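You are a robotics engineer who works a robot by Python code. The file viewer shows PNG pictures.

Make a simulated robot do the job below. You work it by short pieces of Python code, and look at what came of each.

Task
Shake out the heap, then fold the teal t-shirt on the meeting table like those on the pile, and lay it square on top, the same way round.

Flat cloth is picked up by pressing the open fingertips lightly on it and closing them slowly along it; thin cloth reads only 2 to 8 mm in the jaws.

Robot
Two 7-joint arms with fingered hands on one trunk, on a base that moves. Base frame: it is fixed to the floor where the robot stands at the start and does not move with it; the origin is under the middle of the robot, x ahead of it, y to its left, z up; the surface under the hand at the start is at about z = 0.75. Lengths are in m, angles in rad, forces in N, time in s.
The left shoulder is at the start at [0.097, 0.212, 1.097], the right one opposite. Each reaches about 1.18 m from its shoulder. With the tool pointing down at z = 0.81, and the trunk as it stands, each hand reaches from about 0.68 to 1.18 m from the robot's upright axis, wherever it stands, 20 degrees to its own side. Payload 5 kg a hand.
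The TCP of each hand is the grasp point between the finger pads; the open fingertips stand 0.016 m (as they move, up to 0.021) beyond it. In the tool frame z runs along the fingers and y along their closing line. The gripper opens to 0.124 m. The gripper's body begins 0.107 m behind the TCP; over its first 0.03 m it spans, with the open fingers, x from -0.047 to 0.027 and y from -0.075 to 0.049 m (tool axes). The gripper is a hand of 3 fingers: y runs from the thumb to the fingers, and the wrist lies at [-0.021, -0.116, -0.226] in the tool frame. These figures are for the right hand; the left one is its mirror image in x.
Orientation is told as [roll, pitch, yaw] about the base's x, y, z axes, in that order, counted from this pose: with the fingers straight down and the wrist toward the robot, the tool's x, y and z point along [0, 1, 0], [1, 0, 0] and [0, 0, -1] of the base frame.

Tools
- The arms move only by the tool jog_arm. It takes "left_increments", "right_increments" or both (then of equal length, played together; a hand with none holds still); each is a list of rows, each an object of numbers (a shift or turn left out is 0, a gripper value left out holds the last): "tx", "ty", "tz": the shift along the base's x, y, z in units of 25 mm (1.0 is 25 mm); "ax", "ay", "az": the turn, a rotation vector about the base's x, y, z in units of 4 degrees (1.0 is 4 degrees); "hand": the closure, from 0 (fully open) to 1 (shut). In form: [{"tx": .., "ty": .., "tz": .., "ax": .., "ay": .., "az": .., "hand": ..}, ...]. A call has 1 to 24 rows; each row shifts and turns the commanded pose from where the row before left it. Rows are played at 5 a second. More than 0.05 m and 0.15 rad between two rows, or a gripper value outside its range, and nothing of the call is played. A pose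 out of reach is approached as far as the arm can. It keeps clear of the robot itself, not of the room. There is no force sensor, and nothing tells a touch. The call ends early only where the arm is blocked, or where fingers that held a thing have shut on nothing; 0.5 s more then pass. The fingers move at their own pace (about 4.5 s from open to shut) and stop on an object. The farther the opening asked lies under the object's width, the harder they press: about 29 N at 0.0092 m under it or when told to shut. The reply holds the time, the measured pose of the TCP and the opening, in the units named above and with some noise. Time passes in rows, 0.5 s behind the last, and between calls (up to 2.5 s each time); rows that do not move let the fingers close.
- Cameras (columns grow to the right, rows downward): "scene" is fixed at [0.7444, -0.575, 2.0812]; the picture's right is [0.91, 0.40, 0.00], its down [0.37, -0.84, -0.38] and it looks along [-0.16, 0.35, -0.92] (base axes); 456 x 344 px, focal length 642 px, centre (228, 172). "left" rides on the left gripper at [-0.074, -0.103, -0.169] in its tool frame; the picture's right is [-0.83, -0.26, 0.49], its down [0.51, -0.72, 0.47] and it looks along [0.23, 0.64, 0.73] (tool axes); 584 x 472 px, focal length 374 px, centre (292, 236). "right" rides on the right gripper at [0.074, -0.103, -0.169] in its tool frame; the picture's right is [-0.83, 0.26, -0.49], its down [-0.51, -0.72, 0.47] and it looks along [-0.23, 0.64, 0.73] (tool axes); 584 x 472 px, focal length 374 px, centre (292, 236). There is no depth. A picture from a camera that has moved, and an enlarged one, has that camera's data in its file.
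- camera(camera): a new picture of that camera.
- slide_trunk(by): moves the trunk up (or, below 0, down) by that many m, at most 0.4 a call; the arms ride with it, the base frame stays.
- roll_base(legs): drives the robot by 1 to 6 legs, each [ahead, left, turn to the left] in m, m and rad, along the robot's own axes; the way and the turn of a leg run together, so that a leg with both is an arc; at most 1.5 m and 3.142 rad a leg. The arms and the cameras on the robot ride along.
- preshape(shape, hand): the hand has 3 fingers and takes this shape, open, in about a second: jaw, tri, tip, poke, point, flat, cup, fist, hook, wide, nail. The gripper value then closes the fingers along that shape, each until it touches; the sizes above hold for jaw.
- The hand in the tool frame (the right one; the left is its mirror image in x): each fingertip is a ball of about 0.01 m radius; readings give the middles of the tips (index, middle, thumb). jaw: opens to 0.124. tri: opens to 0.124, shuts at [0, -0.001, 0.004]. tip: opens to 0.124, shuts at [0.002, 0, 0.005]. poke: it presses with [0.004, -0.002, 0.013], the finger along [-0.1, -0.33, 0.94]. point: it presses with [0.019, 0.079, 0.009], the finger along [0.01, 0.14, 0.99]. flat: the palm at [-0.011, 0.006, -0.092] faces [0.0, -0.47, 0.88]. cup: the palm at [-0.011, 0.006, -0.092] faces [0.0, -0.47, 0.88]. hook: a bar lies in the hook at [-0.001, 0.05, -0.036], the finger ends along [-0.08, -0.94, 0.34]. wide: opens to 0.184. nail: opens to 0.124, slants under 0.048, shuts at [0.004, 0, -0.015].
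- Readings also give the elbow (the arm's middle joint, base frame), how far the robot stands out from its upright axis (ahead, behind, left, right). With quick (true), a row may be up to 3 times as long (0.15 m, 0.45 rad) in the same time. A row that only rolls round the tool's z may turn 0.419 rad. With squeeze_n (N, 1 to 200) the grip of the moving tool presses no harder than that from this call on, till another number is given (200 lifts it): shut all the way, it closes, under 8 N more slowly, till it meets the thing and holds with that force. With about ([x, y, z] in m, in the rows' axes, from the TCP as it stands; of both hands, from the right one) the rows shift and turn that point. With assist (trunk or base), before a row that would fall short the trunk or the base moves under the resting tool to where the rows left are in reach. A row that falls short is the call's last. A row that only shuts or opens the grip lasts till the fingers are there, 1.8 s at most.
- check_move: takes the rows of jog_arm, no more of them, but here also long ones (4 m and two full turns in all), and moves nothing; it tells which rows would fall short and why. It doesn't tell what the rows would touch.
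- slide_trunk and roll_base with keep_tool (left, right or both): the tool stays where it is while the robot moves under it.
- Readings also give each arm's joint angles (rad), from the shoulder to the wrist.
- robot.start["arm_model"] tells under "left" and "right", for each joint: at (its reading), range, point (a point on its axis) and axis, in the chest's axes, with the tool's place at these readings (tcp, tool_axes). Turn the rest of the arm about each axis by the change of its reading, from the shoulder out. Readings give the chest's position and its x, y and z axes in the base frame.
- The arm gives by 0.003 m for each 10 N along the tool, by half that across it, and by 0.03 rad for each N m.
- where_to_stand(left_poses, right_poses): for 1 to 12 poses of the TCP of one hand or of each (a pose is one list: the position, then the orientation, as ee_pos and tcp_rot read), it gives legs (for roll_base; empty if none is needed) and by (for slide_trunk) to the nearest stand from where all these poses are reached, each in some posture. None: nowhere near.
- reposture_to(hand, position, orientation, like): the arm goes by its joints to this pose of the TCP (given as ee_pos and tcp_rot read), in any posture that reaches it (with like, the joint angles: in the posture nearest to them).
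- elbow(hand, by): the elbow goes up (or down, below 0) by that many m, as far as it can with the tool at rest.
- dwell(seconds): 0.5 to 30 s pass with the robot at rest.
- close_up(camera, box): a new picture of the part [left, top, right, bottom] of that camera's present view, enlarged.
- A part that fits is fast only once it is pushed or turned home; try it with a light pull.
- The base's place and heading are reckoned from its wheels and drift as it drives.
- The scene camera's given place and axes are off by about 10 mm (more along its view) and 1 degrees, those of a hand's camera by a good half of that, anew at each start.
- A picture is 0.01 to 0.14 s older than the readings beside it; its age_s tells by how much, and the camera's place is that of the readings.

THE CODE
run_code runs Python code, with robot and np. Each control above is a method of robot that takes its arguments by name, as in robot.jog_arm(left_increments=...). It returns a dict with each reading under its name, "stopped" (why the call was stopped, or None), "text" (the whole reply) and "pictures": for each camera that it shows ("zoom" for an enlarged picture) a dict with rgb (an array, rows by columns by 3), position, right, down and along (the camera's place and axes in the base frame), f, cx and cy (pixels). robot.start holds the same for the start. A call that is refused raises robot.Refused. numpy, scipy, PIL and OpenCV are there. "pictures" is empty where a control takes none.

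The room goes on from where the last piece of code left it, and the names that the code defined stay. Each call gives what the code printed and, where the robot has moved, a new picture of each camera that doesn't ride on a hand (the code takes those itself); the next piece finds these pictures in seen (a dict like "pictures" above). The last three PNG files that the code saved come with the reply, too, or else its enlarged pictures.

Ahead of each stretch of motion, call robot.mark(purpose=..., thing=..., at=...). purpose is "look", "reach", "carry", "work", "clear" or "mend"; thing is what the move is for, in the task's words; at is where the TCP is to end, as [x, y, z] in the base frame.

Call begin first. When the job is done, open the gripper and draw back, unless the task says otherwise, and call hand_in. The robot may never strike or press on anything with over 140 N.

Request:
begin()

```text
The code runs in /workdir/runs/start0.
t: 0.0
left_ee_pos: [0.7595, 0.0239, 1.0055]
left_tcp_rot: [-0.005, 0.003, -0.005]
left_opening: 0.1237
left_shape: jaw
left_fingertips: [[-0.0099, 0.0708, 0.0045], [0.016, 0.0715, 0.0054], [0.0, -0.0718, 0.0016]]
left_joint angles: [2.119, 0.574, -1.187, 1.92, 1.004, -1.707, 1.187]
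left_elbow: [0.516, 0.444, 1.08]
right_ee_pos: [0.5117, -0.5953, 1.0187]
right_tcp_rot: [0.0, -0.002, 0.004]
right_opening: 0.1237
right_shape: jaw
right_fingertips: [[0.0087, 0.0711, 0.0046], [-0.0156, 0.0717, 0.0051], [0.0006, -0.0718, 0.002]]
right_joint angles: [0.942, 2.461, -0.716, 2.091, -0.634, 0.417, 2.808]
right_elbow: [0.0099, -0.5309, 1.4437]
trunk travel left (down, up): [-0.286, 0.277]
robot x, y, heading: [0.0009, -0.0031, -0.007]
stands out: [0.86, 0.3, 0.53, 0.7]
chest position: [0.0804, 0.0002, 1.1092]
chest axes: [[0.813, 0.0001, -0.5823], [-0.0001, 1.0, 0.0], [0.5823, 0.0001, 0.813]]
at 0 s; pictures: scene
```

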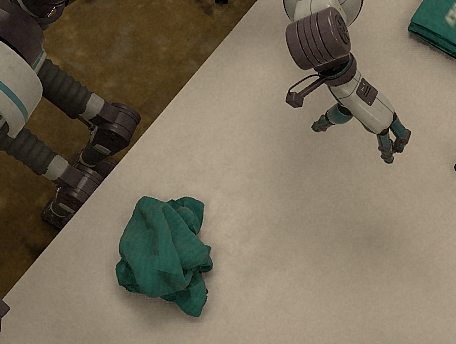

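```python
from PIL import Image
import json
print(robot.start.keys())
print(robot.start['arm_model'])
for c in ['scene','left','right']:
    r=robot.camera(camera=c)
    p=r['pictures'][c]
    print(c,{k:v for k,v in p.items() if k!='rgb'})
    im=Image.fromarray(p['rgb'])
    if c=='scene': im=im.resize((im.width*3,im.height*3),Image.LANCZOS)
    else: im=im.resize((im.width*2,im.height*2),Image.LANCZOS)
    im.save(c+'0.png')
```

```text
dict_keys(['stopped', 'text', 't', 'left_ee_pos', 'left_tcp_rot', 'left_opening', 'left_shape', 'left_fingertips', 'left_joint angles', 'left_elbow', 'right_ee_pos', 'right_tcp_rot', 'right_opening', 'right_shape', 'right_fingertips', 'right_joint angles', 'right_elbow', 'trunk travel left (down, up)', 'robot x, y, heading', 'stands out', 'chest position', 'chest axes', 'pictures', 'arm_model'])
{'left': {'at': [2.1197, 0.57369, -1.1877, 1.91986, 1.00339, -1.70728, 1.187], 'range': [[-1.15192, 2.96706], [-0.40143, 2.56563], [-2.56563, 2.56563], [0.03491, 2.51327], [-2.86234, 2.86234], [-2.00713, 2.00713], [-3.00197, 3.00197]], 'point': [[0.02, 0.1279, 0.0], [0.02, 0.2117, 0.0], [0.1228, 0.2896, 0.0629], [0.3712, 0.4434, 0.2305], [0.3947, 0.3225, 0.3085], [0.3873, 0.0469, 0.4276], [0.4397, 0.0465, 0.411]], 'axis': [[0.0, -1.0, 0.0], [-0.5217, 0.0, 0.8531], [-0.7165, -0.5427, -0.4382], [0.657, -0.314, -0.6854], [0.0248, 0.9177, -0.3966], [-0.2822, -0.3741, -0.8834], [-0.9535, 0.0078, 0.3014]], 'slides': [False, False, False, False, False, False, False], 'tcp': [0.6123, 0.0236, 0.3111], 'tool_axes': [[0.0075, 1.0, -0.002], [0.8145, -0.005, 0.5801], [0.5801, -0.006, -0.8145]]}, 'right': {'at': [0.94283, 2.46022, -0.71541, 2.09073, -0.63373, 0.41644, 2.80858], 'range': [[-1.15192, 2.96706], [-0.40143, 2.56563], [-2.56563, 2.56563], [0.03491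, 2.51327], [-2.86234, 2.86234], [-2.00713, 2.00713], [-3.00197, 3.00197]], 'point': [[0.02, -0.128, 0.0], [0.02, -0.2117, 0.0], [-0.0702, -0.3021, 0.0655], [-0.2528, -0.5313, 0.2315], [-0.119, -0.5783, 0.2654], [0.1775, -0.6171, 0.2933], [0.23, -0.617, 0.2769]], 'axis': [[0.0, -1.0, 0.0], [-0.5875, 0.0, -0.8092], [-0.6286, -0.6298, 0.4563], [0.0007, 0.5863, 0.8101], [0.9873, -0.1292, 0.0927], [0.0947, 0.946, 0.31], [0.9546, 0.002, -0.2979]], 'slides': [False, False, False, False, False, False, False], 'tcp': [0.403, -0.5954, 0.1775], 'tool_axes': [[-0.0028, 1.0, -0.0022], [0.8124, 0.0036, 0.5831], [0.5831, -0.0001, -0.8124]]}}
scene {'position': array([ 0.7444, -0.575 ,  2.0812]), 'right': array([0.9146, 0.4045, 0.    ]), 'down': array([ 0.3735, -0.8446, -0.3835]), 'along': array([-0.1551,  0.3507, -0.9236]), 'f': 641.9, 'cx': 228.0, 'cy': 172.0, 'age_s': 0.079}
left {'position': array([ 0.6561, -0.0481,  1.1743]), 'right': array([-0.2657, -0.8314, -0.488 ]), 'down': array([-0.7197,  0.5079, -0.4734]), 'along': array([ 0.6415,  0.2255, -0.7333]), 'f': 374.2, 'cx': 292.0, 'cy': 236.0, 'age_s': 0.037}
right {'position': array([ 0.4089, -0.5229,  1.1867]), 'right': array([ 0.2638, -0.8295,  0.4924]), 'down': array([-0.7179, -0.5097, -0.4741]), 'along': array([ 0.6442, -0.2284, -0.73  ]), 'f': 374.2, 'cx': 292.0, 'cy': 236.0, 'age_s': 0.034}
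at 0 s; pictures: scene0.png, left0.png, right0.png
```

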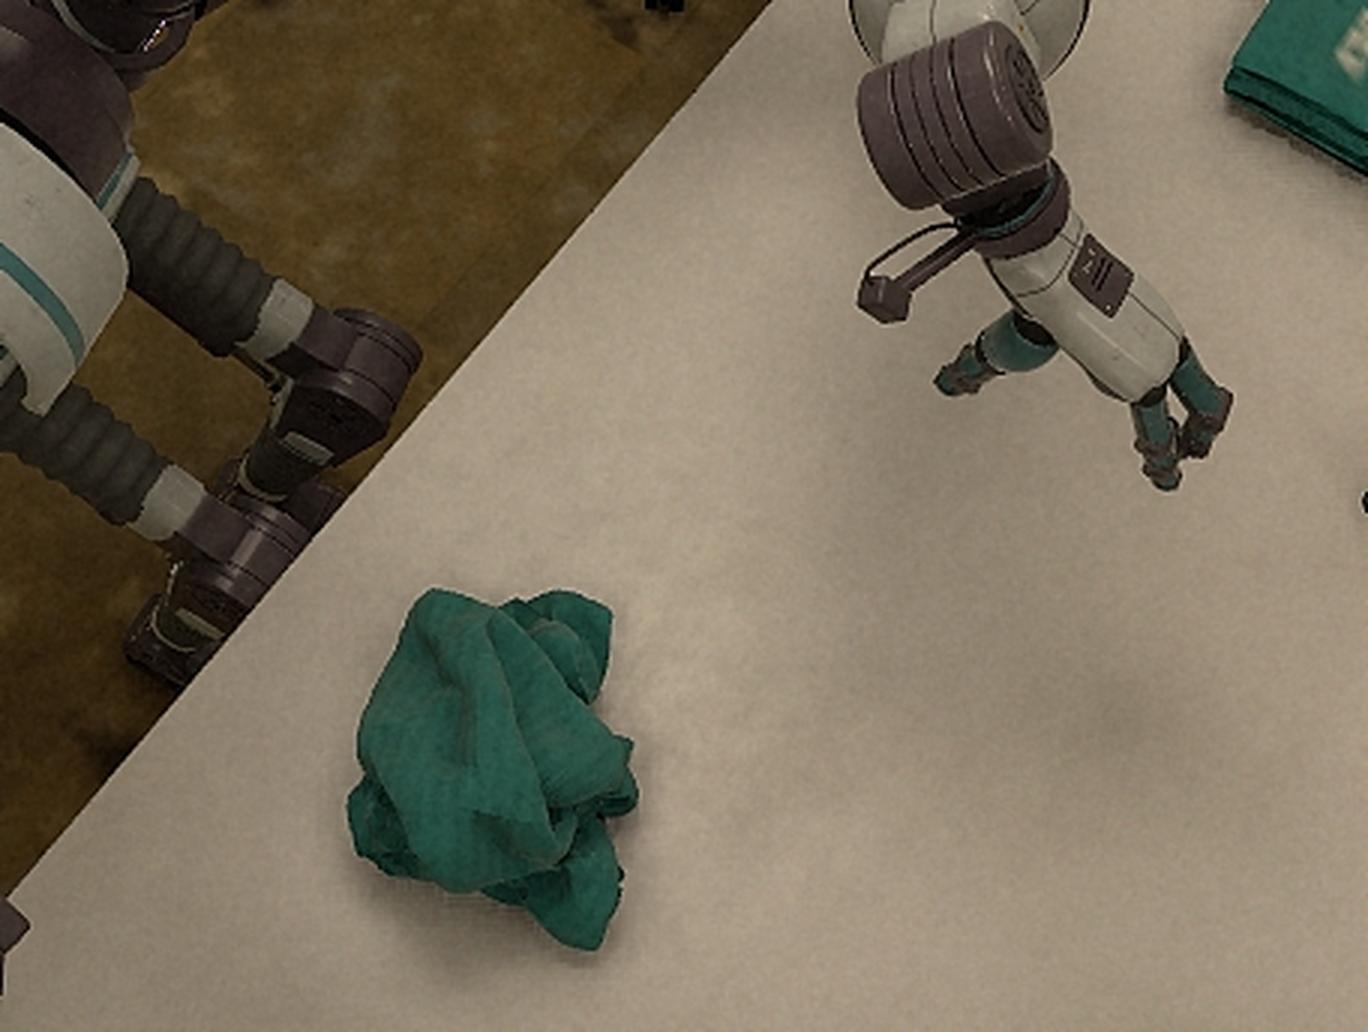

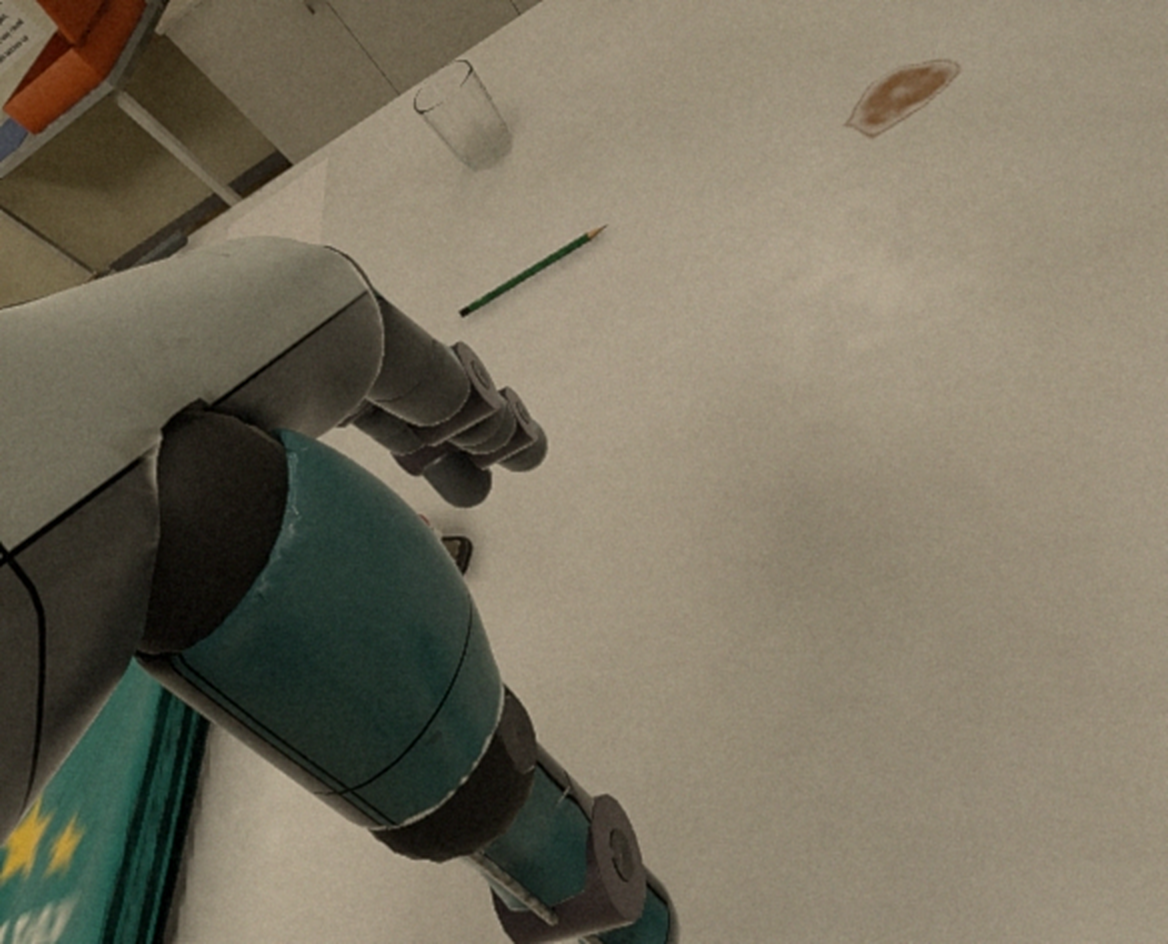

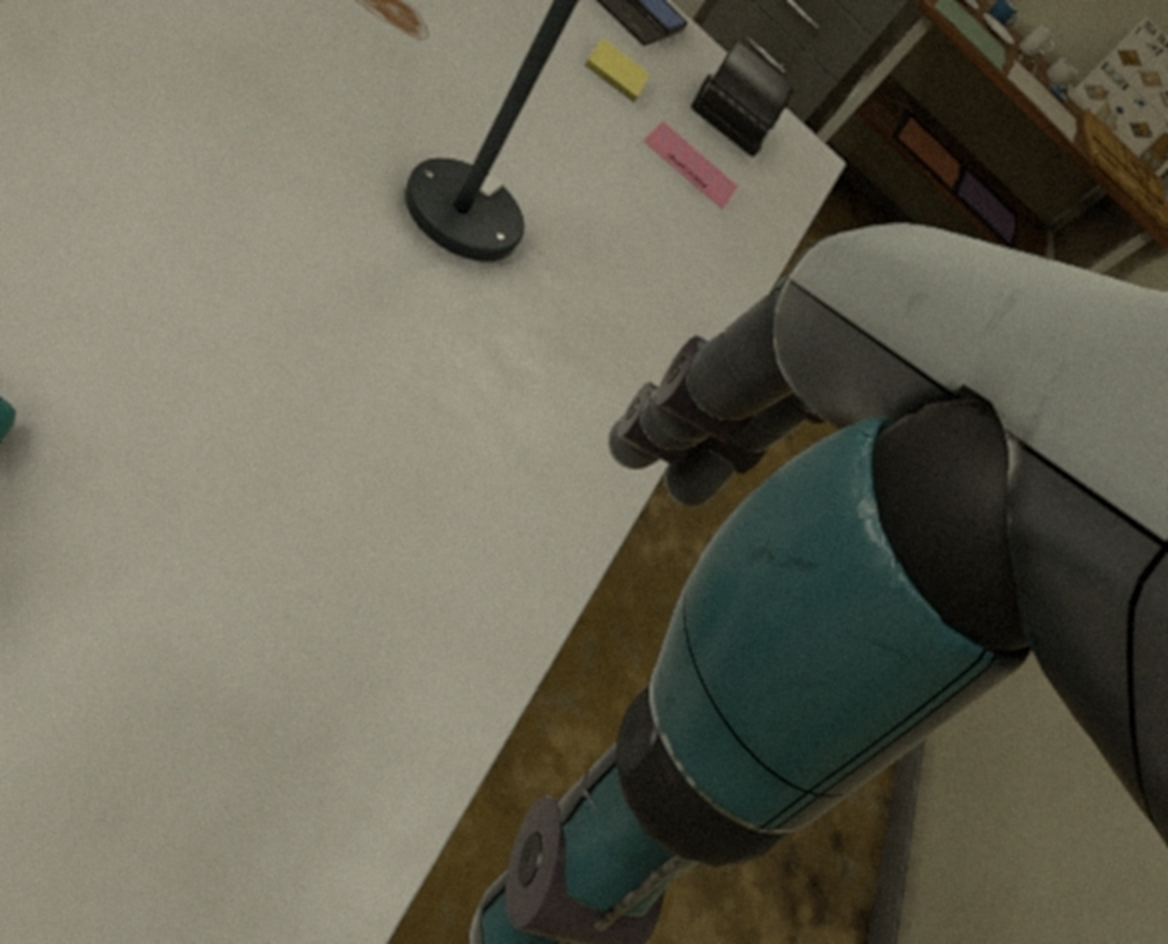

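```python
import cv2
from PIL import ImageDraw
def bp(p,u,v,z=0.75):
    d=p['along']+p['right']*(u-p['cx'])/p['f']+p['down']*(v-p['cy'])/p['f']
    t=(z-p['position'][2])/d[2]
    return p['position']+t*d
def proj(p,X):
    X=np.asarray(X,float)-p['position']
    w=X@p['along']
    return np.stack([p['cx']+p['f']*(X@p['right'])/w,p['cy']+p['f']*(X@p['down'])/w],-1)
def ortho(p,xr=(0.1,1.6),yr=(-1.0,0.8),s=700,z=0.75,grid=0.1,gain=1.0):
    # image up = +x, image left = +y
    H=int((xr[1]-xr[0])*s);W=int((yr[1]-yr[0])*s)
    xs=xr[1]-(np.arange(H)+.5)/s; ys=yr[1]-(np.arange(W)+.5)/s
    X=np.stack(np.broadcast_arrays(xs[:,None],ys[None,:],z),-1).astype(float)
    uv=proj(p,X); w=(X-p['position'])@p['along']
    uv[w<=0]=-10
    img=cv2.remap(p['rgb'],(uv[...,0]-.5).astype(np.float32),(uv[...,1]-.5).astype(np.float32),cv2.INTER_CUBIC)
    img=np.clip(img*float(gain),0,255).astype(np.uint8)
    im=Image.fromarray(img); d=ImageDraw.Draw(im,'RGBA')
    if grid:
        for x in np.arange(np.ceil(xr[0]/grid-1e-6)*grid,xr[1],grid):
            v=(xr[1]-x)*s; d.line([(0,v),(W,v)],fill=(255,255,0,70)); d.text((2,v),'%.2f'%x,fill=(255,255,0,255))
        for y in np.arange(np.ceil(yr[0]/grid-1e-6)*grid,yr[1],grid):
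            u=(yr[1]-y)*s; d.line([(u,0),(u,H)],fill=(255,255,0,70)); d.text((u+2,2),'%.2f'%y,fill=(255,255,0,255))
    return im
P0={c:robot.camera(camera=c)['pictures'][c] for c in ['scene','left','right']}
for c in P0: ortho(P0[c],xr=(0,1.9),yr=(-1.1,1.0),s=550).save('o_'+c+'.png')
```

```text
at 0 s; pictures: o_scene.png, o_left.png, o_right.png
```

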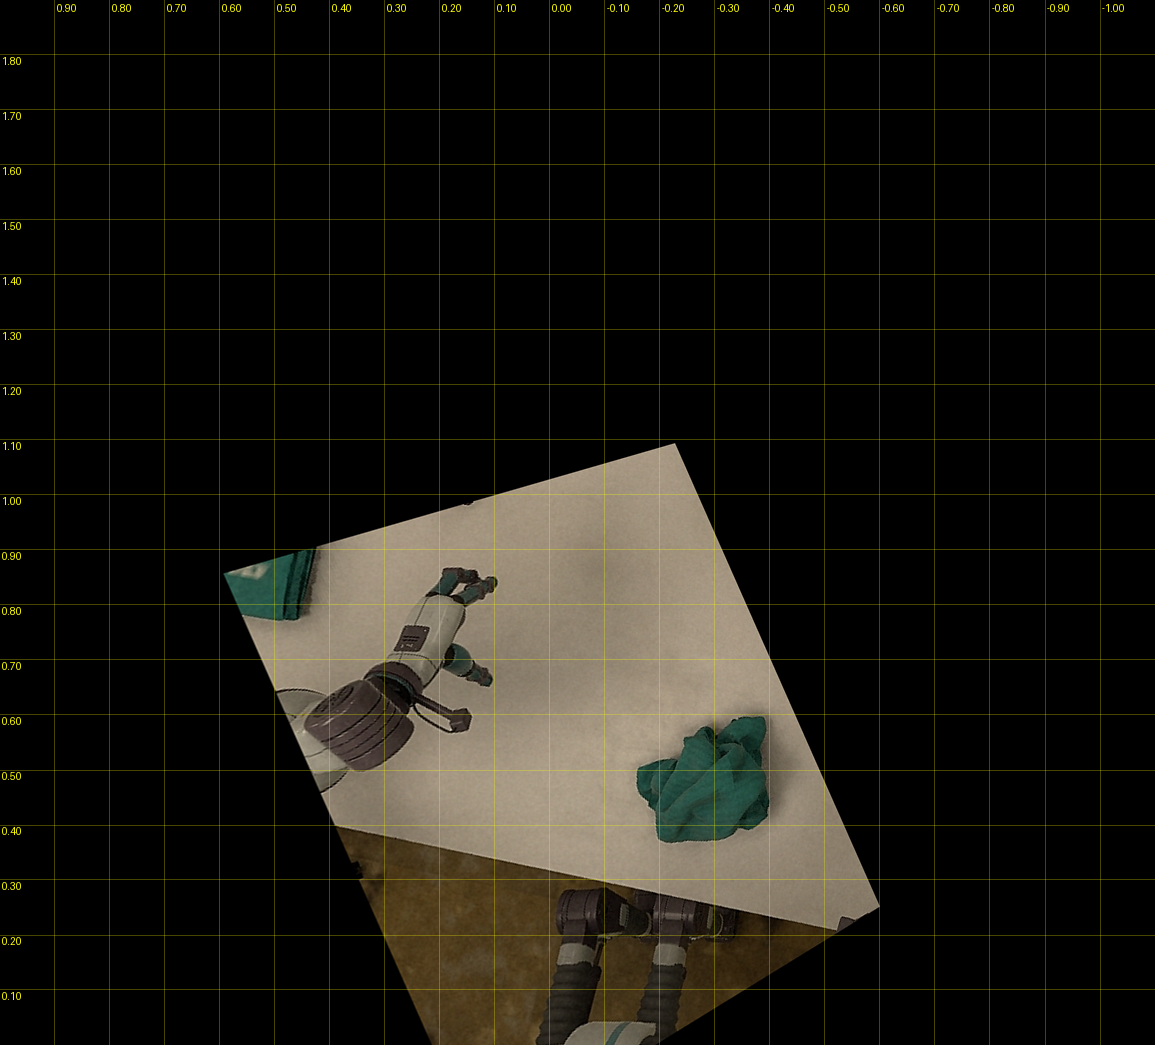

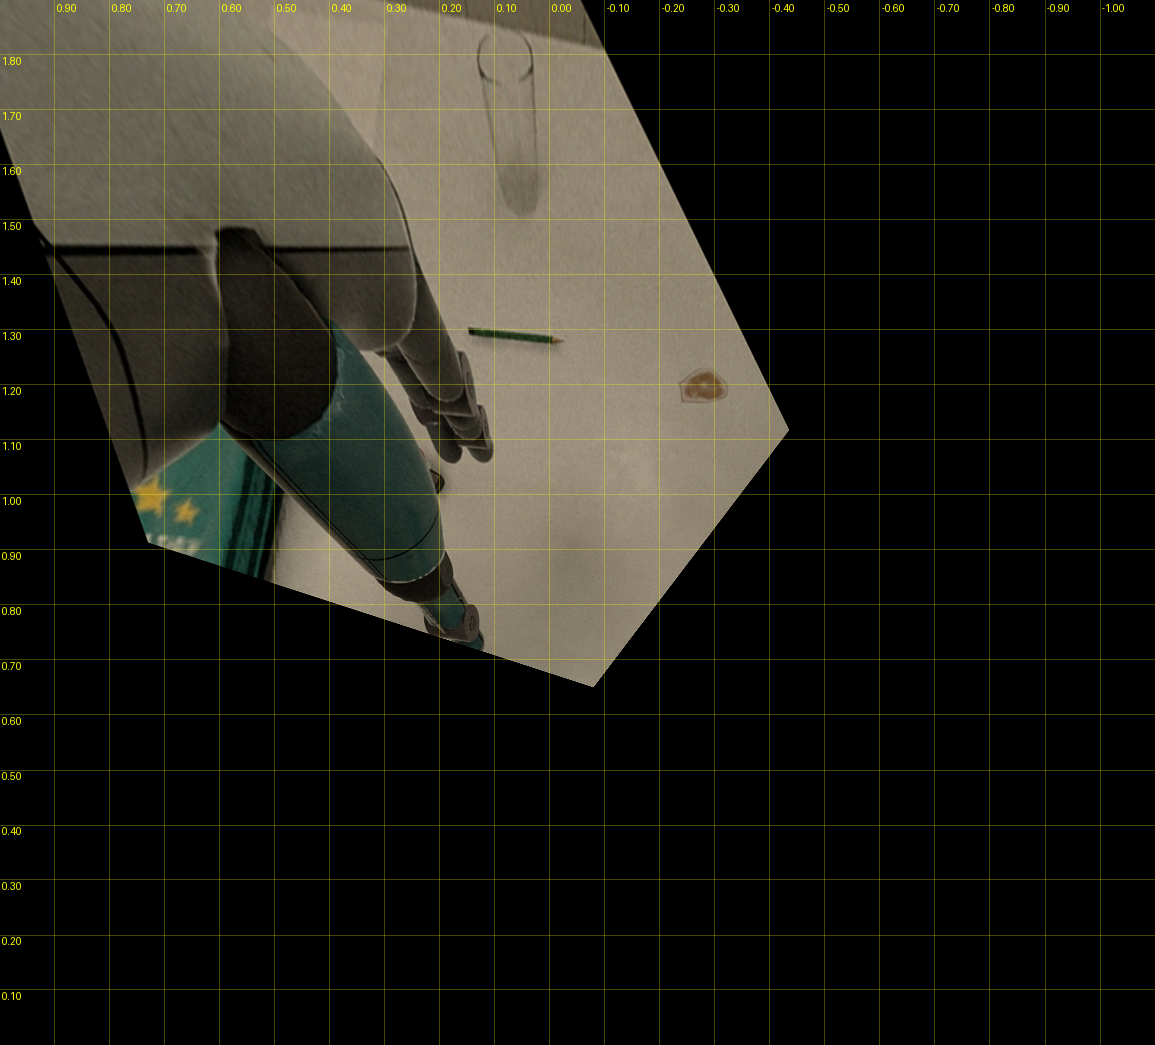

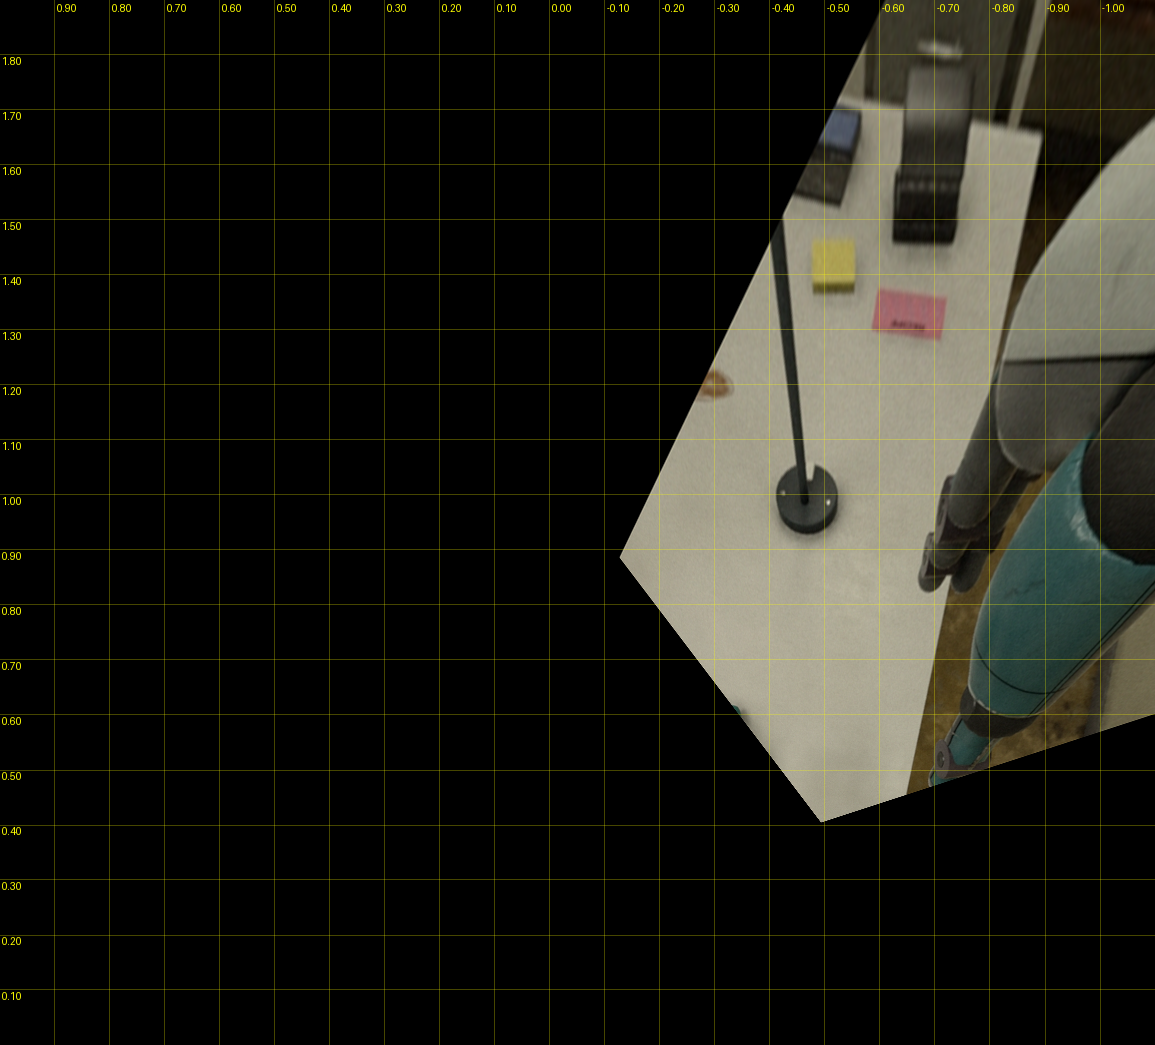

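```python
def zoom(cam,box,name,scale=None):
    r=robot.close_up(camera=cam,box=[int(b) for b in box]); p=r['pictures']['zoom']
    im=Image.fromarray(p['rgb'])
    if scale: im=im.resize((int(im.width*scale),int(im.height*scale)),Image.LANCZOS)
    im.save(name); return p
z1=zoom('scene',[100,185,230,325],'z1.png',2); print(z1['rgb'].shape,z1['f'],z1['cx'],z1['cy'])
z2=zoom('scene',[386,0,456,70],'z2.png',2)
z3=zoom('left',[0,300,172,472],'z3.png',1.5)
```

```text
(344, 456, 3) 1577.3 382.8 -31.9
at 0 s; pictures: z1.png, z2.png, z3.png
```

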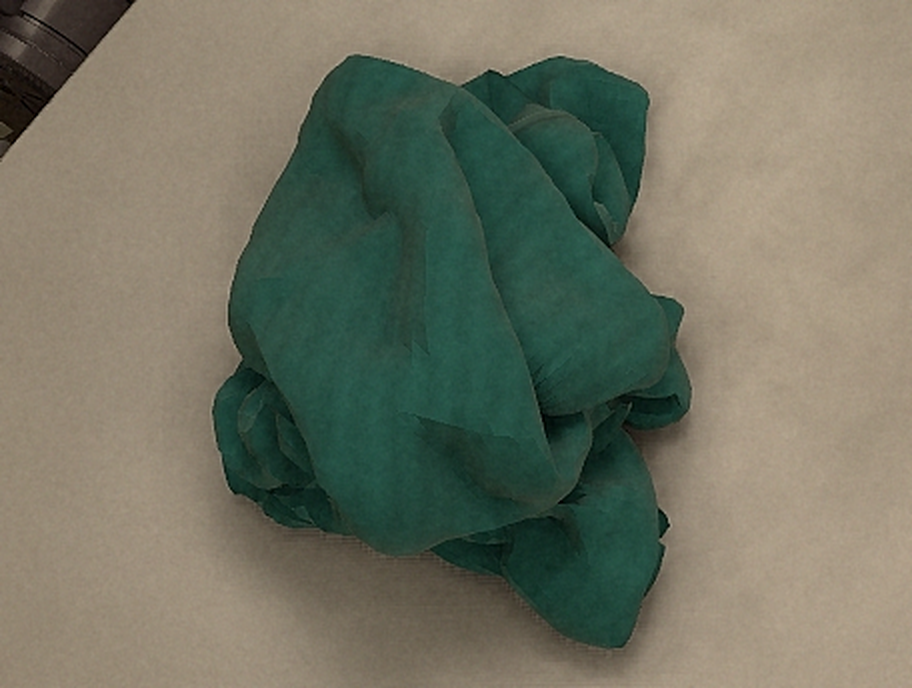

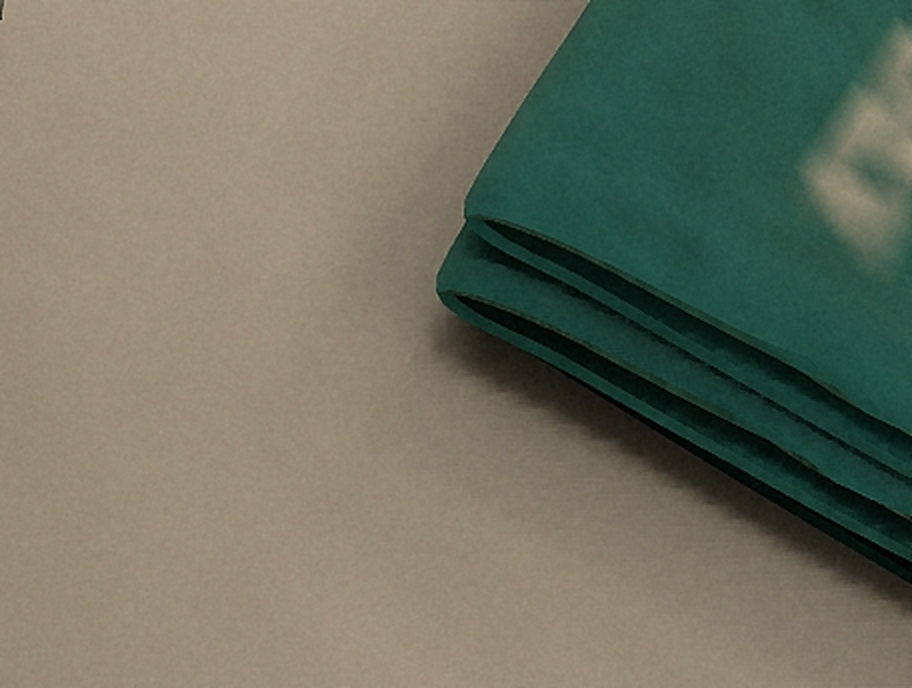

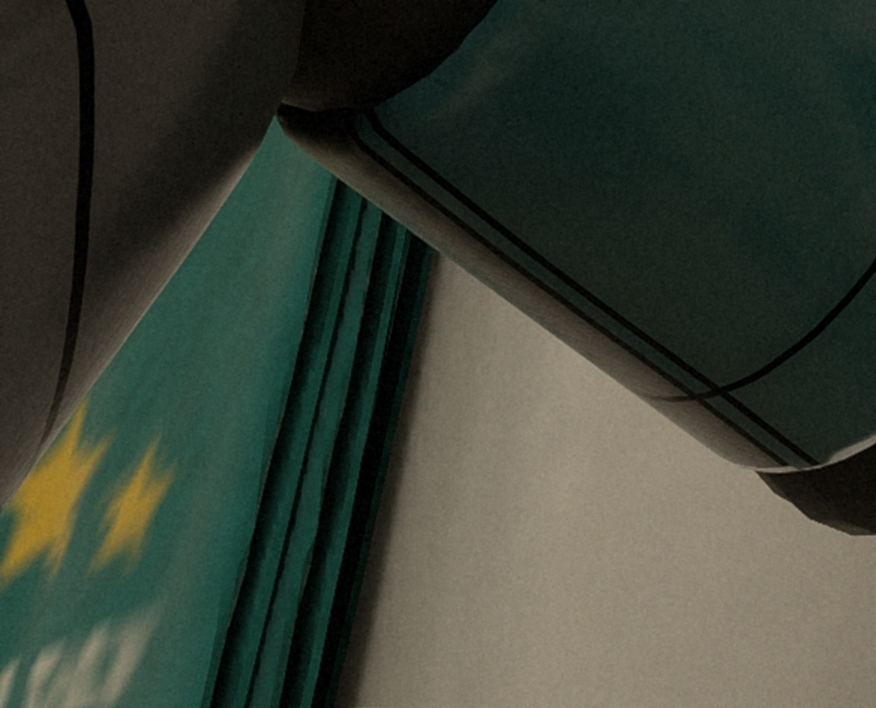

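```python
from scipy.spatial.transform import Rotation as Rot, Slerp
R0=np.array([[0,1,0],[1,0,0],[0,0,-1]],float).T
def Rrpy(rpy): return Rot.from_euler('xyz',rpy).as_matrix()@R0
def rpyR(R): return Rot.from_matrix(R@R0.T).as_euler('xyz')
S=robot.start
def rows1(p0,r0,p1,r1):
    d=(np.array(p1)-p0)/0.025
    rv=Rot.from_matrix(Rrpy(r1)@Rrpy(r0).T).as_rotvec()/np.radians(4)
    return [dict(tx=d[0],ty=d[1],tz=d[2],ax=rv[0],ay=rv[1],az=rv[2])]
for tgt,rp in [([0.47,-0.28,0.8],[0,0,0]),([0.47,-0.28,0.8],[0,0,0.8]),([0.47,-0.28,0.8],[0,0,1.5]),([0.6,-0.28,0.77],[0,0,0]),([0.6,-0.2,1.5],[0,0,0])]:
    r=robot.check_move(right_increments=rows1(S['right_ee_pos'],S['right_tcp_rot'],tgt,rp))
    print(tgt,rp,r['text'])
r=robot.where_to_stand(right_poses=[[0.47,-0.28,0.8,0,0,0]]);print(r)
print(S['text'])
```

```text
[0.47, -0.28, 0.8] [0, 0, 0] right hand would fall short: row 1 (row 1: joint 2, 7 at its end (1 is at the shoulder); short by 0.255 m and 0.017 rad; the last pose is in reach with the trunk moved by 0.15 m; with assist the robot looks for a place from which the rows are in reach)
right fingertips at the last pose, as now bent (base frame): [[0.541, -0.271, 0.796], [0.542, -0.296, 0.795], [0.398, -0.28, 0.798]]
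[0.47, -0.28, 0.8] [0, 0, 0.8] every row is in reach
right fingertips at the last pose, as now bent (base frame): [[0.513, -0.223, 0.796], [0.532, -0.239, 0.795], [0.42, -0.332, 0.798]]
[0.47, -0.28, 0.8] [0, 0, 1.5] every row is in reach
right fingertips at the last pose, as now bent (base frame): [[0.466, -0.209, 0.796], [0.491, -0.209, 0.795], [0.465, -0.352, 0.798]]
[0.6, -0.28, 0.77] [0, 0, 0] right hand would fall short: row 1 (row 1: joint 2, 7 at its end (1 is at the shoulder); short by 0.264 m and 0.017 rad; another posture of the arm reaches the last pose; with assist the robot looks for a place from which the rows are in reach)
right fingertips at the last pose, as now bent (base frame): [[0.671, -0.271, 0.766], [0.672, -0.296, 0.765], [0.528, -0.28, 0.768]]
[0.6, -0.2, 1.5] [0, 0, 0] right hand would fall short: row 1 (row 1: joint 2, 7 at its end (1 is at the shoulder); short by 0.497 m and 0.017 rad; another posture of the arm reaches the last pose; with assist the robot looks for a place from which the rows are in reach)
right fingertips at the last pose, as now bent (base frame): [[0.671, -0.191, 1.496], [0.672, -0.216, 1.495], [0.528, -0.2, 1.498]]
{'stopped': None, 'text': 'legs: []\nby: 0.2', 'legs': [], 'by': 0.2, 'pictures': {}}
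t: 0.0
left_ee_pos: [0.7595, 0.0239, 1.0055]
left_tcp_rot: [-0.005, 0.003, -0.005]
left_opening: 0.1237
left_shape: jaw
left_fingertips: [[-0.0099, 0.0708, 0.0045], [0.016, 0.0715, 0.0054], [0.0, -0.0718, 0.0016]]
left_joint angles: [2.119, 0.574, -1.187, 1.92, 1.004, -1.707, 1.187]
left_elbow: [0.516, 0.444, 1.08]
right_ee_pos: [0.5117, -0.5953, 1.0187]
right_tcp_rot: [0.0, -0.002, 0.004]
right_opening: 0.1237
right_shape: jaw
right_fingertips: [[0.0087, 0.0711, 0.0046], [-0.0156, 0.0717, 0.0051], [0.0006, -0.0718, 0.002]]
right_joint angles: [0.942, 2.461, -0.716, 2.091, -0.634, 0.417, 2.808]
right_elbow: [0.0099, -0.5309, 1.4437]
trunk travel left (down, up): [-0.286, 0.277]
robot x, y, heading: [0.0009, -0.0031, -0.007]
stands out: [0.86, 0.3, 0.53, 0.7]
chest position: [0.0804, 0.0002, 1.1092]
chest axes: [[0.813, 0.0001, -0.5823], [-0.0001, 1.0, 0.0], [0.5823, 0.0001, 0.813]]
at 0 s; pictures: scene
```

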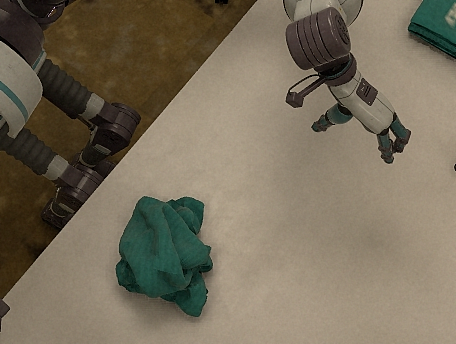

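```python
AM=S['arm_model']
def rotm(a,t):
    a=np.asarray(a);K=np.array([[0,-a[2],a[1]],[a[2],0,-a[0]],[-a[1],a[0],0]]);return np.eye(3)+np.sin(t)*K+(1-np.cos(t))*K@K
MD={h:dict(at=np.array(m['at']),rng=np.array(m['range']),pt=np.array(m['point']),ax=np.array([np.array(a)/np.linalg.norm(a) for a in m['axis']]),tcp=np.array(m['tcp']),ta=np.array(m['tool_axes']).T) for h,m in AM.items()}
def fk(h,q,cp,cR):
    m=MD[h];R=cR.copy();t=np.array(cp,float);pts=[];axs=[]
    for i in range(7):
        pts.append(R@m['pt'][i]+t);axs.append(R@m['ax'][i])
        Ri=rotm(m['ax'][i],q[i]-m['at'][i]); t=t+R@(m['pt'][i]-Ri@m['pt'][i]);R=R@Ri
    return R@m['tcp']+t,R@m['ta'],np.array(pts),np.array(axs)
cp0=np.array(S['chest position']);cR0=np.array(S['chest axes']).T
for h in ['left','right']:
    p,R,pts,_=fk(h,S[h+'_joint angles'],cp0,cR0);print(p,rpyR(R),pts[3],pts[5])
def ik(h,p,R,q0,cp,cR,it=60,center=0.05):
    m=MD[h];q=np.array(q0,float);lo,hi=m['rng'].T;mid=(lo+hi)/2
    for k in range(it):
        pp,RR,pts,axs=fk(h,q,cp,cR)
        e=np.r_[p-pp,0.3*Rot.from_matrix(R@RR.T).as_rotvec()]
        J=np.r_[np.cross(axs,pp-pts).T,0.3*axs.T]
        Ji=J.T@np.linalg.inv(J@J.T+1e-4*np.eye(6))
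        dq=Ji@e
        if k<it-8:
            g=-((q-mid)/((hi-lo)/2))**5
            dq+=(np.eye(7)-Ji@J)@g*center*4
        n=np.abs(dq).max()
        if n>0.3:dq*=0.3/n
        q=np.clip(q+dq,lo,hi)
    pp,RR,pts,axs=fk(h,q,cp,cR)
    err=np.linalg.norm(np.r_[p-pp,0.3*Rot.from_matrix(R@RR.T).as_rotvec()])
    return q,err,np.minimum(q-lo,hi-q).min(),pts
for dz,pitch in [(0,0.62),(0.15,0.4),(0.27,0.1)]:
    cR=rotm([0,1,0],pitch);cp=np.array([0.08*pitch/0.62,0,1.109+dz])
    print('trunk',dz)
    for yaw in [0,0.5,1.0,1.57]:
        s=''
        for x in [0.4,0.5,0.6,0.7,0.8,0.9,1.0,1.1]:
            q,err,mg,pts=ik('right',np.array([x,-0.2,0.77]),Rrpy([0,0,yaw]),[1.2,1.2,0,1.8,0,0,1.5],cp,cR)
            s+=' %.1f:%s'%(x,'%.2f'%mg if err<2e-3 else ' -- ')
            if x==0.7: qq=q.round(2),pts[3].round(2)
        print(yaw,s,qq)
```

```text
[0.75922473 0.02392559 1.00543431] [-0.0069002   0.00337361 -0.00499738] [0.51627429 0.44379817 1.0801818 ] [0.64430362 0.04742995 1.23122973]
[ 0.51090209 -0.59534422  1.01840904] [-0.0010391   0.00092726  0.00390329] [ 0.00992873 -0.53083613  1.4449096 ] [ 0.3954414  -0.61687496  1.24410513]
trunk 0
0  0.4: --  0.5: --  0.6:0.11 0.7:0.32 0.8:0.62 0.9:0.76 1.0:0.86 1.1:0.62 (array([-0.55,  2.25,  0.83,  2.16,  0.81, -0.96,  1.58]), array([ 0.4 , -0.57,  1.2 ]))
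0.5  0.4: --  0.5: --  0.6:0.18 0.7:0.34 0.8:0.70 0.9:1.01 1.0:0.99 1.1:0.27 (array([-0.45,  2.22,  0.69,  2.09,  1.  , -0.54,  0.98]), array([ 0.38, -0.58,  1.22]))
1.0  0.4: --  0.5: --  0.6: --  0.7:0.06 0.8:0.21 0.9:0.41 1.0:0.69 1.1: --  (array([-0.25,  2.5 ,  0.31,  1.95, -0.07,  0.16,  1.85]), array([ 0.42, -0.49,  1.32]))
1.57  0.4:0.00 0.5:0.23 0.6:0.31 0.7:0.75 0.8:0.79 0.9:0.70 1.0: --  1.1: --  (array([ 1.76,  0.97, -1.2 ,  1.76, -1.31,  1.19,  2.23]), array([ 0.37, -0.59,  0.98]))
trunk 0.15
0  0.4: --  0.5:0.12 0.6:0.20 0.7:0.15 0.8:0.07 0.9:0.95 1.0:0.80 1.1: --  (array([-0.98,  2.41,  0.7 ,  1.96,  0.52, -0.81,  1.85]), array([ 0.44, -0.51,  1.3 ]))
0.5  0.4:0.00 0.5:0.18 0.6:0.26 0.7:0.19 0.8:0.05 0.9:1.08 1.0:0.74 1.1: --  (array([-0.93,  2.37,  0.63,  1.89,  0.51, -0.39,  1.42]), array([ 0.43, -0.53,  1.31]))
1.0  0.4: --  0.5: --  0.6: --  0.7:0.09 0.8: --  0.9:0.64 1.0: --  1.1: --  (array([-0.86,  2.47,  0.48,  1.75, -0.13,  0.09,  1.76]), array([ 0.45, -0.5 ,  1.34]))
1.57  0.4:0.22 0.5:0.27 0.6:0.19 0.7:0.10 0.8:0.86 0.9:0.62 1.0: --  1.1: --  (array([-0.96,  2.47,  0.64,  1.55, -0.31,  0.58,  1.45]), array([ 0.46, -0.49,  1.3 ]))
trunk 0.27
0  0.4:0.25 0.5:0.41 0.6:0.60 0.7: --  0.8:0.96 0.9:0.82 1.0: --  1.1: --  (array([-1.15,  2.57,  0.46,  1.74,  0.27, -0.66,  2.31]), array([ 0.43, -0.46,  1.47]))
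0.5  0.4:0.29 0.5: --  0.6: --  0.7: --  0.8: --  0.9:0.82 1.0: --  1.1: --  (array([-1.15,  2.57,  0.47,  1.66, -0.14, -0.32,  2.19]), array([ 0.43, -0.46,  1.48]))
1.0  0.4: --  0.5: --  0.6: --  0.7: --  0.8: --  0.9:0.43 1.0: --  1.1: --  (array([-1.15,  2.52,  0.57,  1.55,  0.41,  0.1 ,  1.14]), array([ 0.42, -0.48,  1.47]))
1.57  0.4:0.50 0.5: --  0.6: --  0.7: --  0.8:0.72 0.9: --  1.0: --  1.1: --  (array([-1.15,  2.57,  0.44,  1.34,  0.25,  0.58,  0.96]), array([ 0.43, -0.46,  1.47]))
at 0 s; pictures: none, as the robot has not moved
```

```python
rng=np.random.default_rng(0)
def sols(h,p,R,cp,cR,n=25):
    lo,hi=MD[h]['rng'].T;out=[]
    for i in range(n):
        q,err,mg,pts=ik(h,np.array(p),R,lo+(hi-lo)*rng.uniform(.1,.9,7),cp,cR,it=70)
        if err<2e-3 and all(np.abs(q-o[0]).max()>0.5 for o in out): out.append((q,mg,pts[3]))
    return sorted(out,key=lambda o:-o[1])
np.set_printoptions(precision=3,suppress=True,linewidth=160)
for h,sg in [('right',-1),('left',1)]:
  for p,yaw in [([0.7595,sg*0.0239,1.0055],0),([0.75,sg*0.2,0.77],0),([0.75,sg*0.2,0.77],-sg*1.2),([0.75,sg*0.2,1.4],-sg*1.2)]:
    print(h,p,yaw)
    for o in sols(h,p,Rrpy([0,0,yaw]),cp0,cR0)[:4]: print('   ',o[0].round(2),round(o[1],2),o[2].round(2))
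```

```text
right [0.7595, -0.0239, 1.0055] 0
    [ 2.39  0.62 -1.52  1.92 -1.98  1.5  -1.83] 0.51 [ 0.5  -0.46  1.18]
    [ 2.28  0.61 -1.39  1.92  1.1  -1.58  1.26] 0.42 [ 0.51 -0.46  1.14]
    [-0.47  2.55  1.27  1.92  1.3  -1.26  1.39] 0.02 [ 0.47 -0.45  1.28]
    [-0.43  2.56  1.23  1.92 -1.82  1.22 -1.74] 0.01 [ 0.47 -0.45  1.3 ]
right [0.75, -0.2, 0.77] 0
    [ 1.99  0.98 -1.56  2.03 -2.34  1.2  -1.94] 0.48 [ 0.39 -0.59  1.04]
    [ 1.51  0.88 -0.95  2.03  0.69 -1.43  0.95] 0.48 [ 0.36 -0.56  0.91]
    [ 2.42  0.91 -2.08  2.03 -2.28  1.   -1.73] 0.48 [ 0.41 -0.57  1.15]
    [-0.59  2.29  0.88  2.03  0.87 -0.91  1.5 ] 0.28 [ 0.42 -0.55  1.19]
right [0.75, -0.2, 0.77] 1.2
    [ 1.61  0.92 -0.99  1.74  1.57 -1.16 -0.54] 0.77 [ 0.37 -0.57  0.94]
    [ 1.76  0.96 -1.2   1.74 -1.49  1.05  2.59] 0.41 [ 0.38 -0.58  0.98]
    [-0.71  2.22  1.03  1.74  2.09 -0.65 -0.71] 0.35 [ 0.4  -0.58  1.15]
    [-0.47  2.36  0.64  1.74 -0.61  0.47  2.13] 0.2 [ 0.43 -0.53  1.24]
right [0.75, -0.2, 1.4] 1.2
    [ 2.76  0.62 -1.31  1.06 -1.03  1.74  2.68] 0.21 [ 0.44 -0.46  1.33]
    [ 2.64  0.58 -1.04  1.06  1.93 -1.85 -0.4 ] 0.16 [ 0.47 -0.45  1.29]
    [-0.24  2.51  1.55  1.06  2.3  -1.65 -0.53] 0.06 [ 0.41 -0.47  1.36]
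    [ 0.    2.56  1.03  1.06 -0.48  1.51  2.43] 0.0 [ 0.35 -0.45  1.43]
left [0.7595, 0.0239, 1.0055] 0
    [ 2.39  0.62 -1.52  1.92 -1.99  1.5  -1.84] 0.51 [0.5  0.46 1.18]
    [ 2.29  0.61 -1.4   1.92  1.1  -1.58  1.27] 0.43 [0.51 0.46 1.14]
    [-0.47  2.55  1.27  1.92  1.3  -1.26  1.39] 0.01 [0.47 0.45 1.28]
left [0.75, 0.2, 0.77] 0
    [ 1.94  0.97 -1.49  2.03 -2.35  1.23 -1.97] 0.48 [0.39 0.59 1.02]
    [ 1.87  0.97 -1.41  2.03  0.78 -1.25  1.15] 0.48 [0.38 0.59 1.01]
    [-0.59  2.29  0.88  2.03  0.87 -0.91  1.5 ] 0.27 [0.42 0.55 1.2 ]
    [ 2.6   0.83 -2.32  2.03 -2.27  0.88 -1.61] 0.25 [0.42 0.55 1.21]
left [0.75, 0.2, 0.77] -1.2
    [ 1.57  0.9  -0.93  1.74  1.54 -1.19 -0.54] 0.77 [0.37 0.57 0.93]
    [ 2.1   0.99 -1.66  1.74 -1.31  0.85  2.55] 0.45 [0.39 0.59 1.07]
    [ 1.4   0.78 -0.65  1.74 -1.73  1.36  2.58] 0.42 [0.37 0.53 0.86]
    [-0.41  2.43  0.53  1.74 -0.4   0.43  1.97] 0.14 [0.43 0.51 1.26]
left [0.75, 0.2, 1.4] -1.2
    [ 2.76  0.62 -1.31  1.06 -1.03  1.74  2.68] 0.21 [0.44 0.46 1.33]
    [ 2.64  0.58 -1.04  1.06  1.93 -1.85 -0.4 ] 0.16 [0.47 0.45 1.29]
    [-0.25  2.51  1.56  1.06  2.3  -1.65 -0.53] 0.06 [0.41 0.47 1.36]
    [-0.02  2.55  1.08  1.06 -0.51  1.52  2.45] 0.01 [0.36 0.45 1.42]
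at 0 s; pictures: none, as the robot has not moved
```

```python
def zoomavg(cam,box,n=4):
    ps=[robot.close_up(camera=cam,box=[int(b) for b in box])['pictures']['zoom'] for i in range(n)]
    p=dict(ps[-1]);p['rgb']=np.mean([q['rgb'] for q in ps],0).astype(np.uint8);return p
def show(p,name,scale=2,gamma=0.7):
    a=(255*(p['rgb']/255.)**gamma).astype(np.uint8)
    im=Image.fromarray(a);im=im.resize((int(im.width*scale),int(im.height*scale)),Image.BICUBIC);im.save(name);return im
show(zoomavg('scene',[150,190,226,247]),'z1.png')
show(zoomavg('scene',[155,240,231,320]),'z2.png')
show(zoomavg('scene',[105,250,181,307]),'z3.png')
print(bp(P0['right'],459,372,0),bp(P0['right'],440,470,0))
```

```text
[ 1.28  -1.886  0.   ] [ 0.836 -1.772  0.   ]
at 0 s; pictures: z1.png, z2.png, z3.png
```

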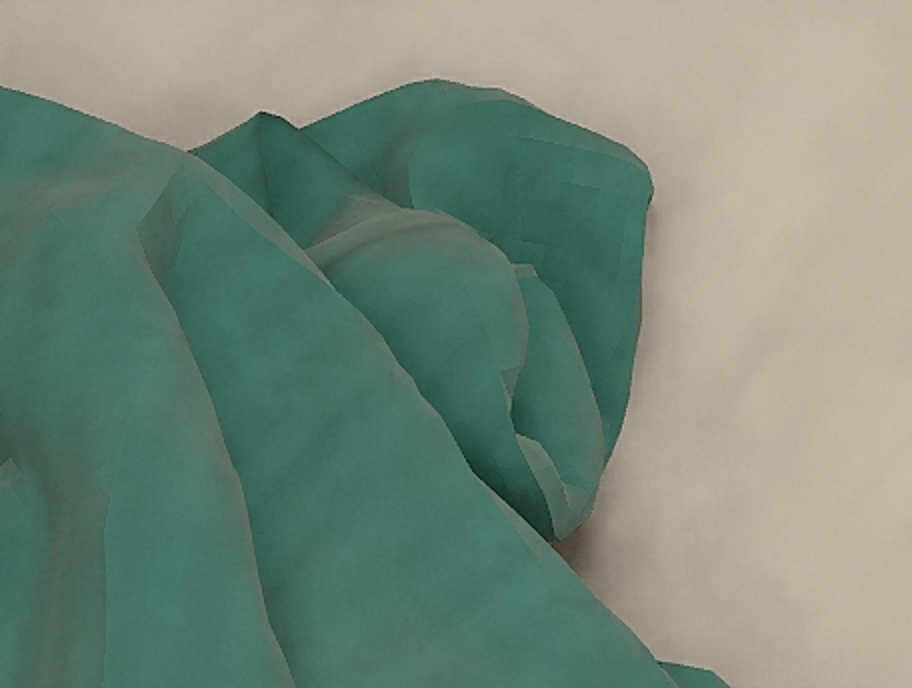

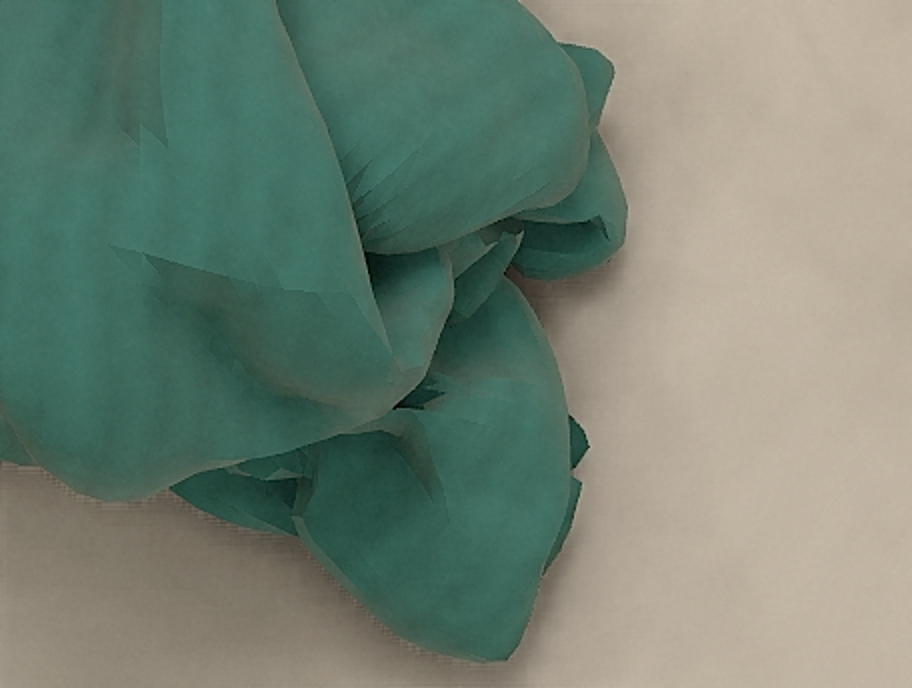

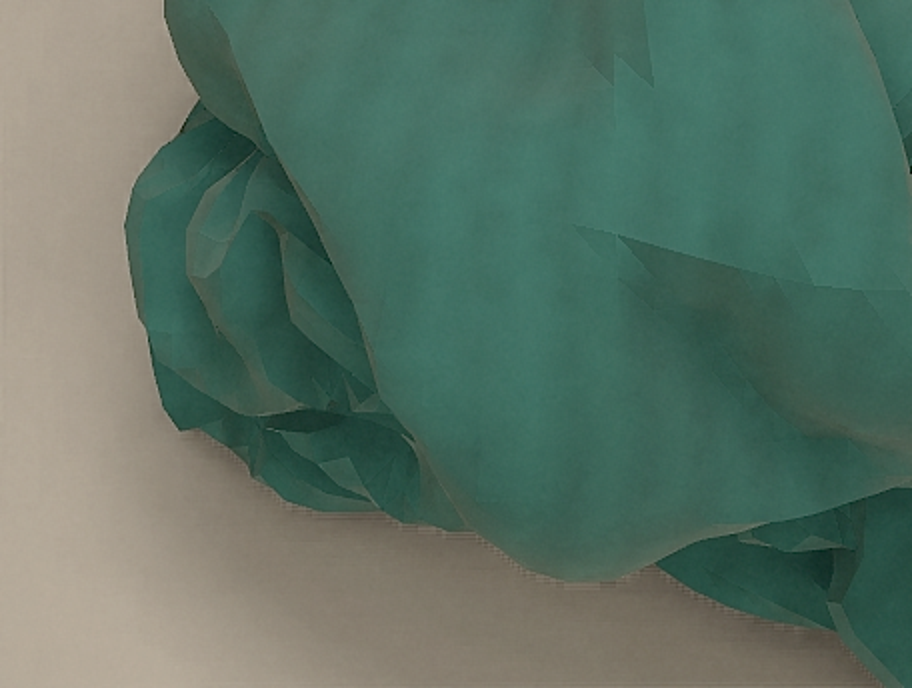

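```python
A=-0.204
RA=rotm([0,0,1],A)
def T2B(p): return RA@np.asarray(p,float)
def B2T(p): return RA.T@np.asarray(p,float)
def RT(yaw=0,pitch=0,roll=0): # tool orientation (base frame) from yaw about z, then tilts about the table axes
    return RA@rotm([1,0,0],roll)@rotm([0,1,0],pitch)@rotm([0,0,1],yaw)@R0
ST=dict(S)
def upd(r):
    for k,v in r.items():
        if k not in('pictures',): ST[k]=v
    if r.get('stopped'): print('STOPPED',r['stopped'])
    return r
def pose(h): return np.array(ST[h+'_ee_pos']),Rrpy(ST[h+'_tcp_rot'])
def status():
    for h in ['left','right']:
        p,R=pose(h);print(h,'T',B2T(p).round(4),'rpyT',Rot.from_matrix(RA.T@R@R0.T).as_euler('xyz').round(2),'open',ST[h+'_opening'],'q',ST[h+'_joint angles'],'elb',B2T(ST[h+'_elbow']).round(2))
    b=ST['robot x, y, heading'];print('t',ST['t'],'base T',B2T([b[0],b[1],0])[:2].round(3),round(b[2]-A,3),'chest',B2T(ST['chest position']).round(3),ST['chest axes'][0],ST['trunk travel left (down, up)'])
def tips(h):
    p,R=pose(h);return p+np.array(ST[h+'_fingertips'])@R.T
def overlay(p,pts,name,scale=2,gamma=0.8,rad=None):
    im=show(p,name,scale,gamma);d=ImageDraw.Draw(im)
    for X in pts:
        u,v=proj(p,X)*scale; r=0.01*p['f']*scale/((X-p['position'])@p['along'])
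        d.ellipse([u-r,v-r,u+r,v+r],outline=(255,0,0))
    im.save(name)
def orthoT(p,ur=(0.25,1.2),vr=(-0.6,0.8),s=900,z=0.75,grid=0.1,gain=1.3):
    q=dict(p)
    for k in ['position','right','down','along']: q[k]=B2T(p[k])
    return ortho(q,ur,vr,s,z,grid,gain)
zz=zoomavg('scene',[300,90,430,188])
overlay(zz,tips('left'),'z1.png')
pl=robot.camera(camera='left')['pictures']['left'];overlay(pl,tips('left'),'z2.png',1.5)
print(B2T(bp(P0['scene'],0,300.5)),B2T(bp(P0['scene'],257,0)))
```

```text
[ 0.307 -0.472  0.75 ] [0.31  0.463 0.75 ]
at 0 s; pictures: z1.png, z2.png
```

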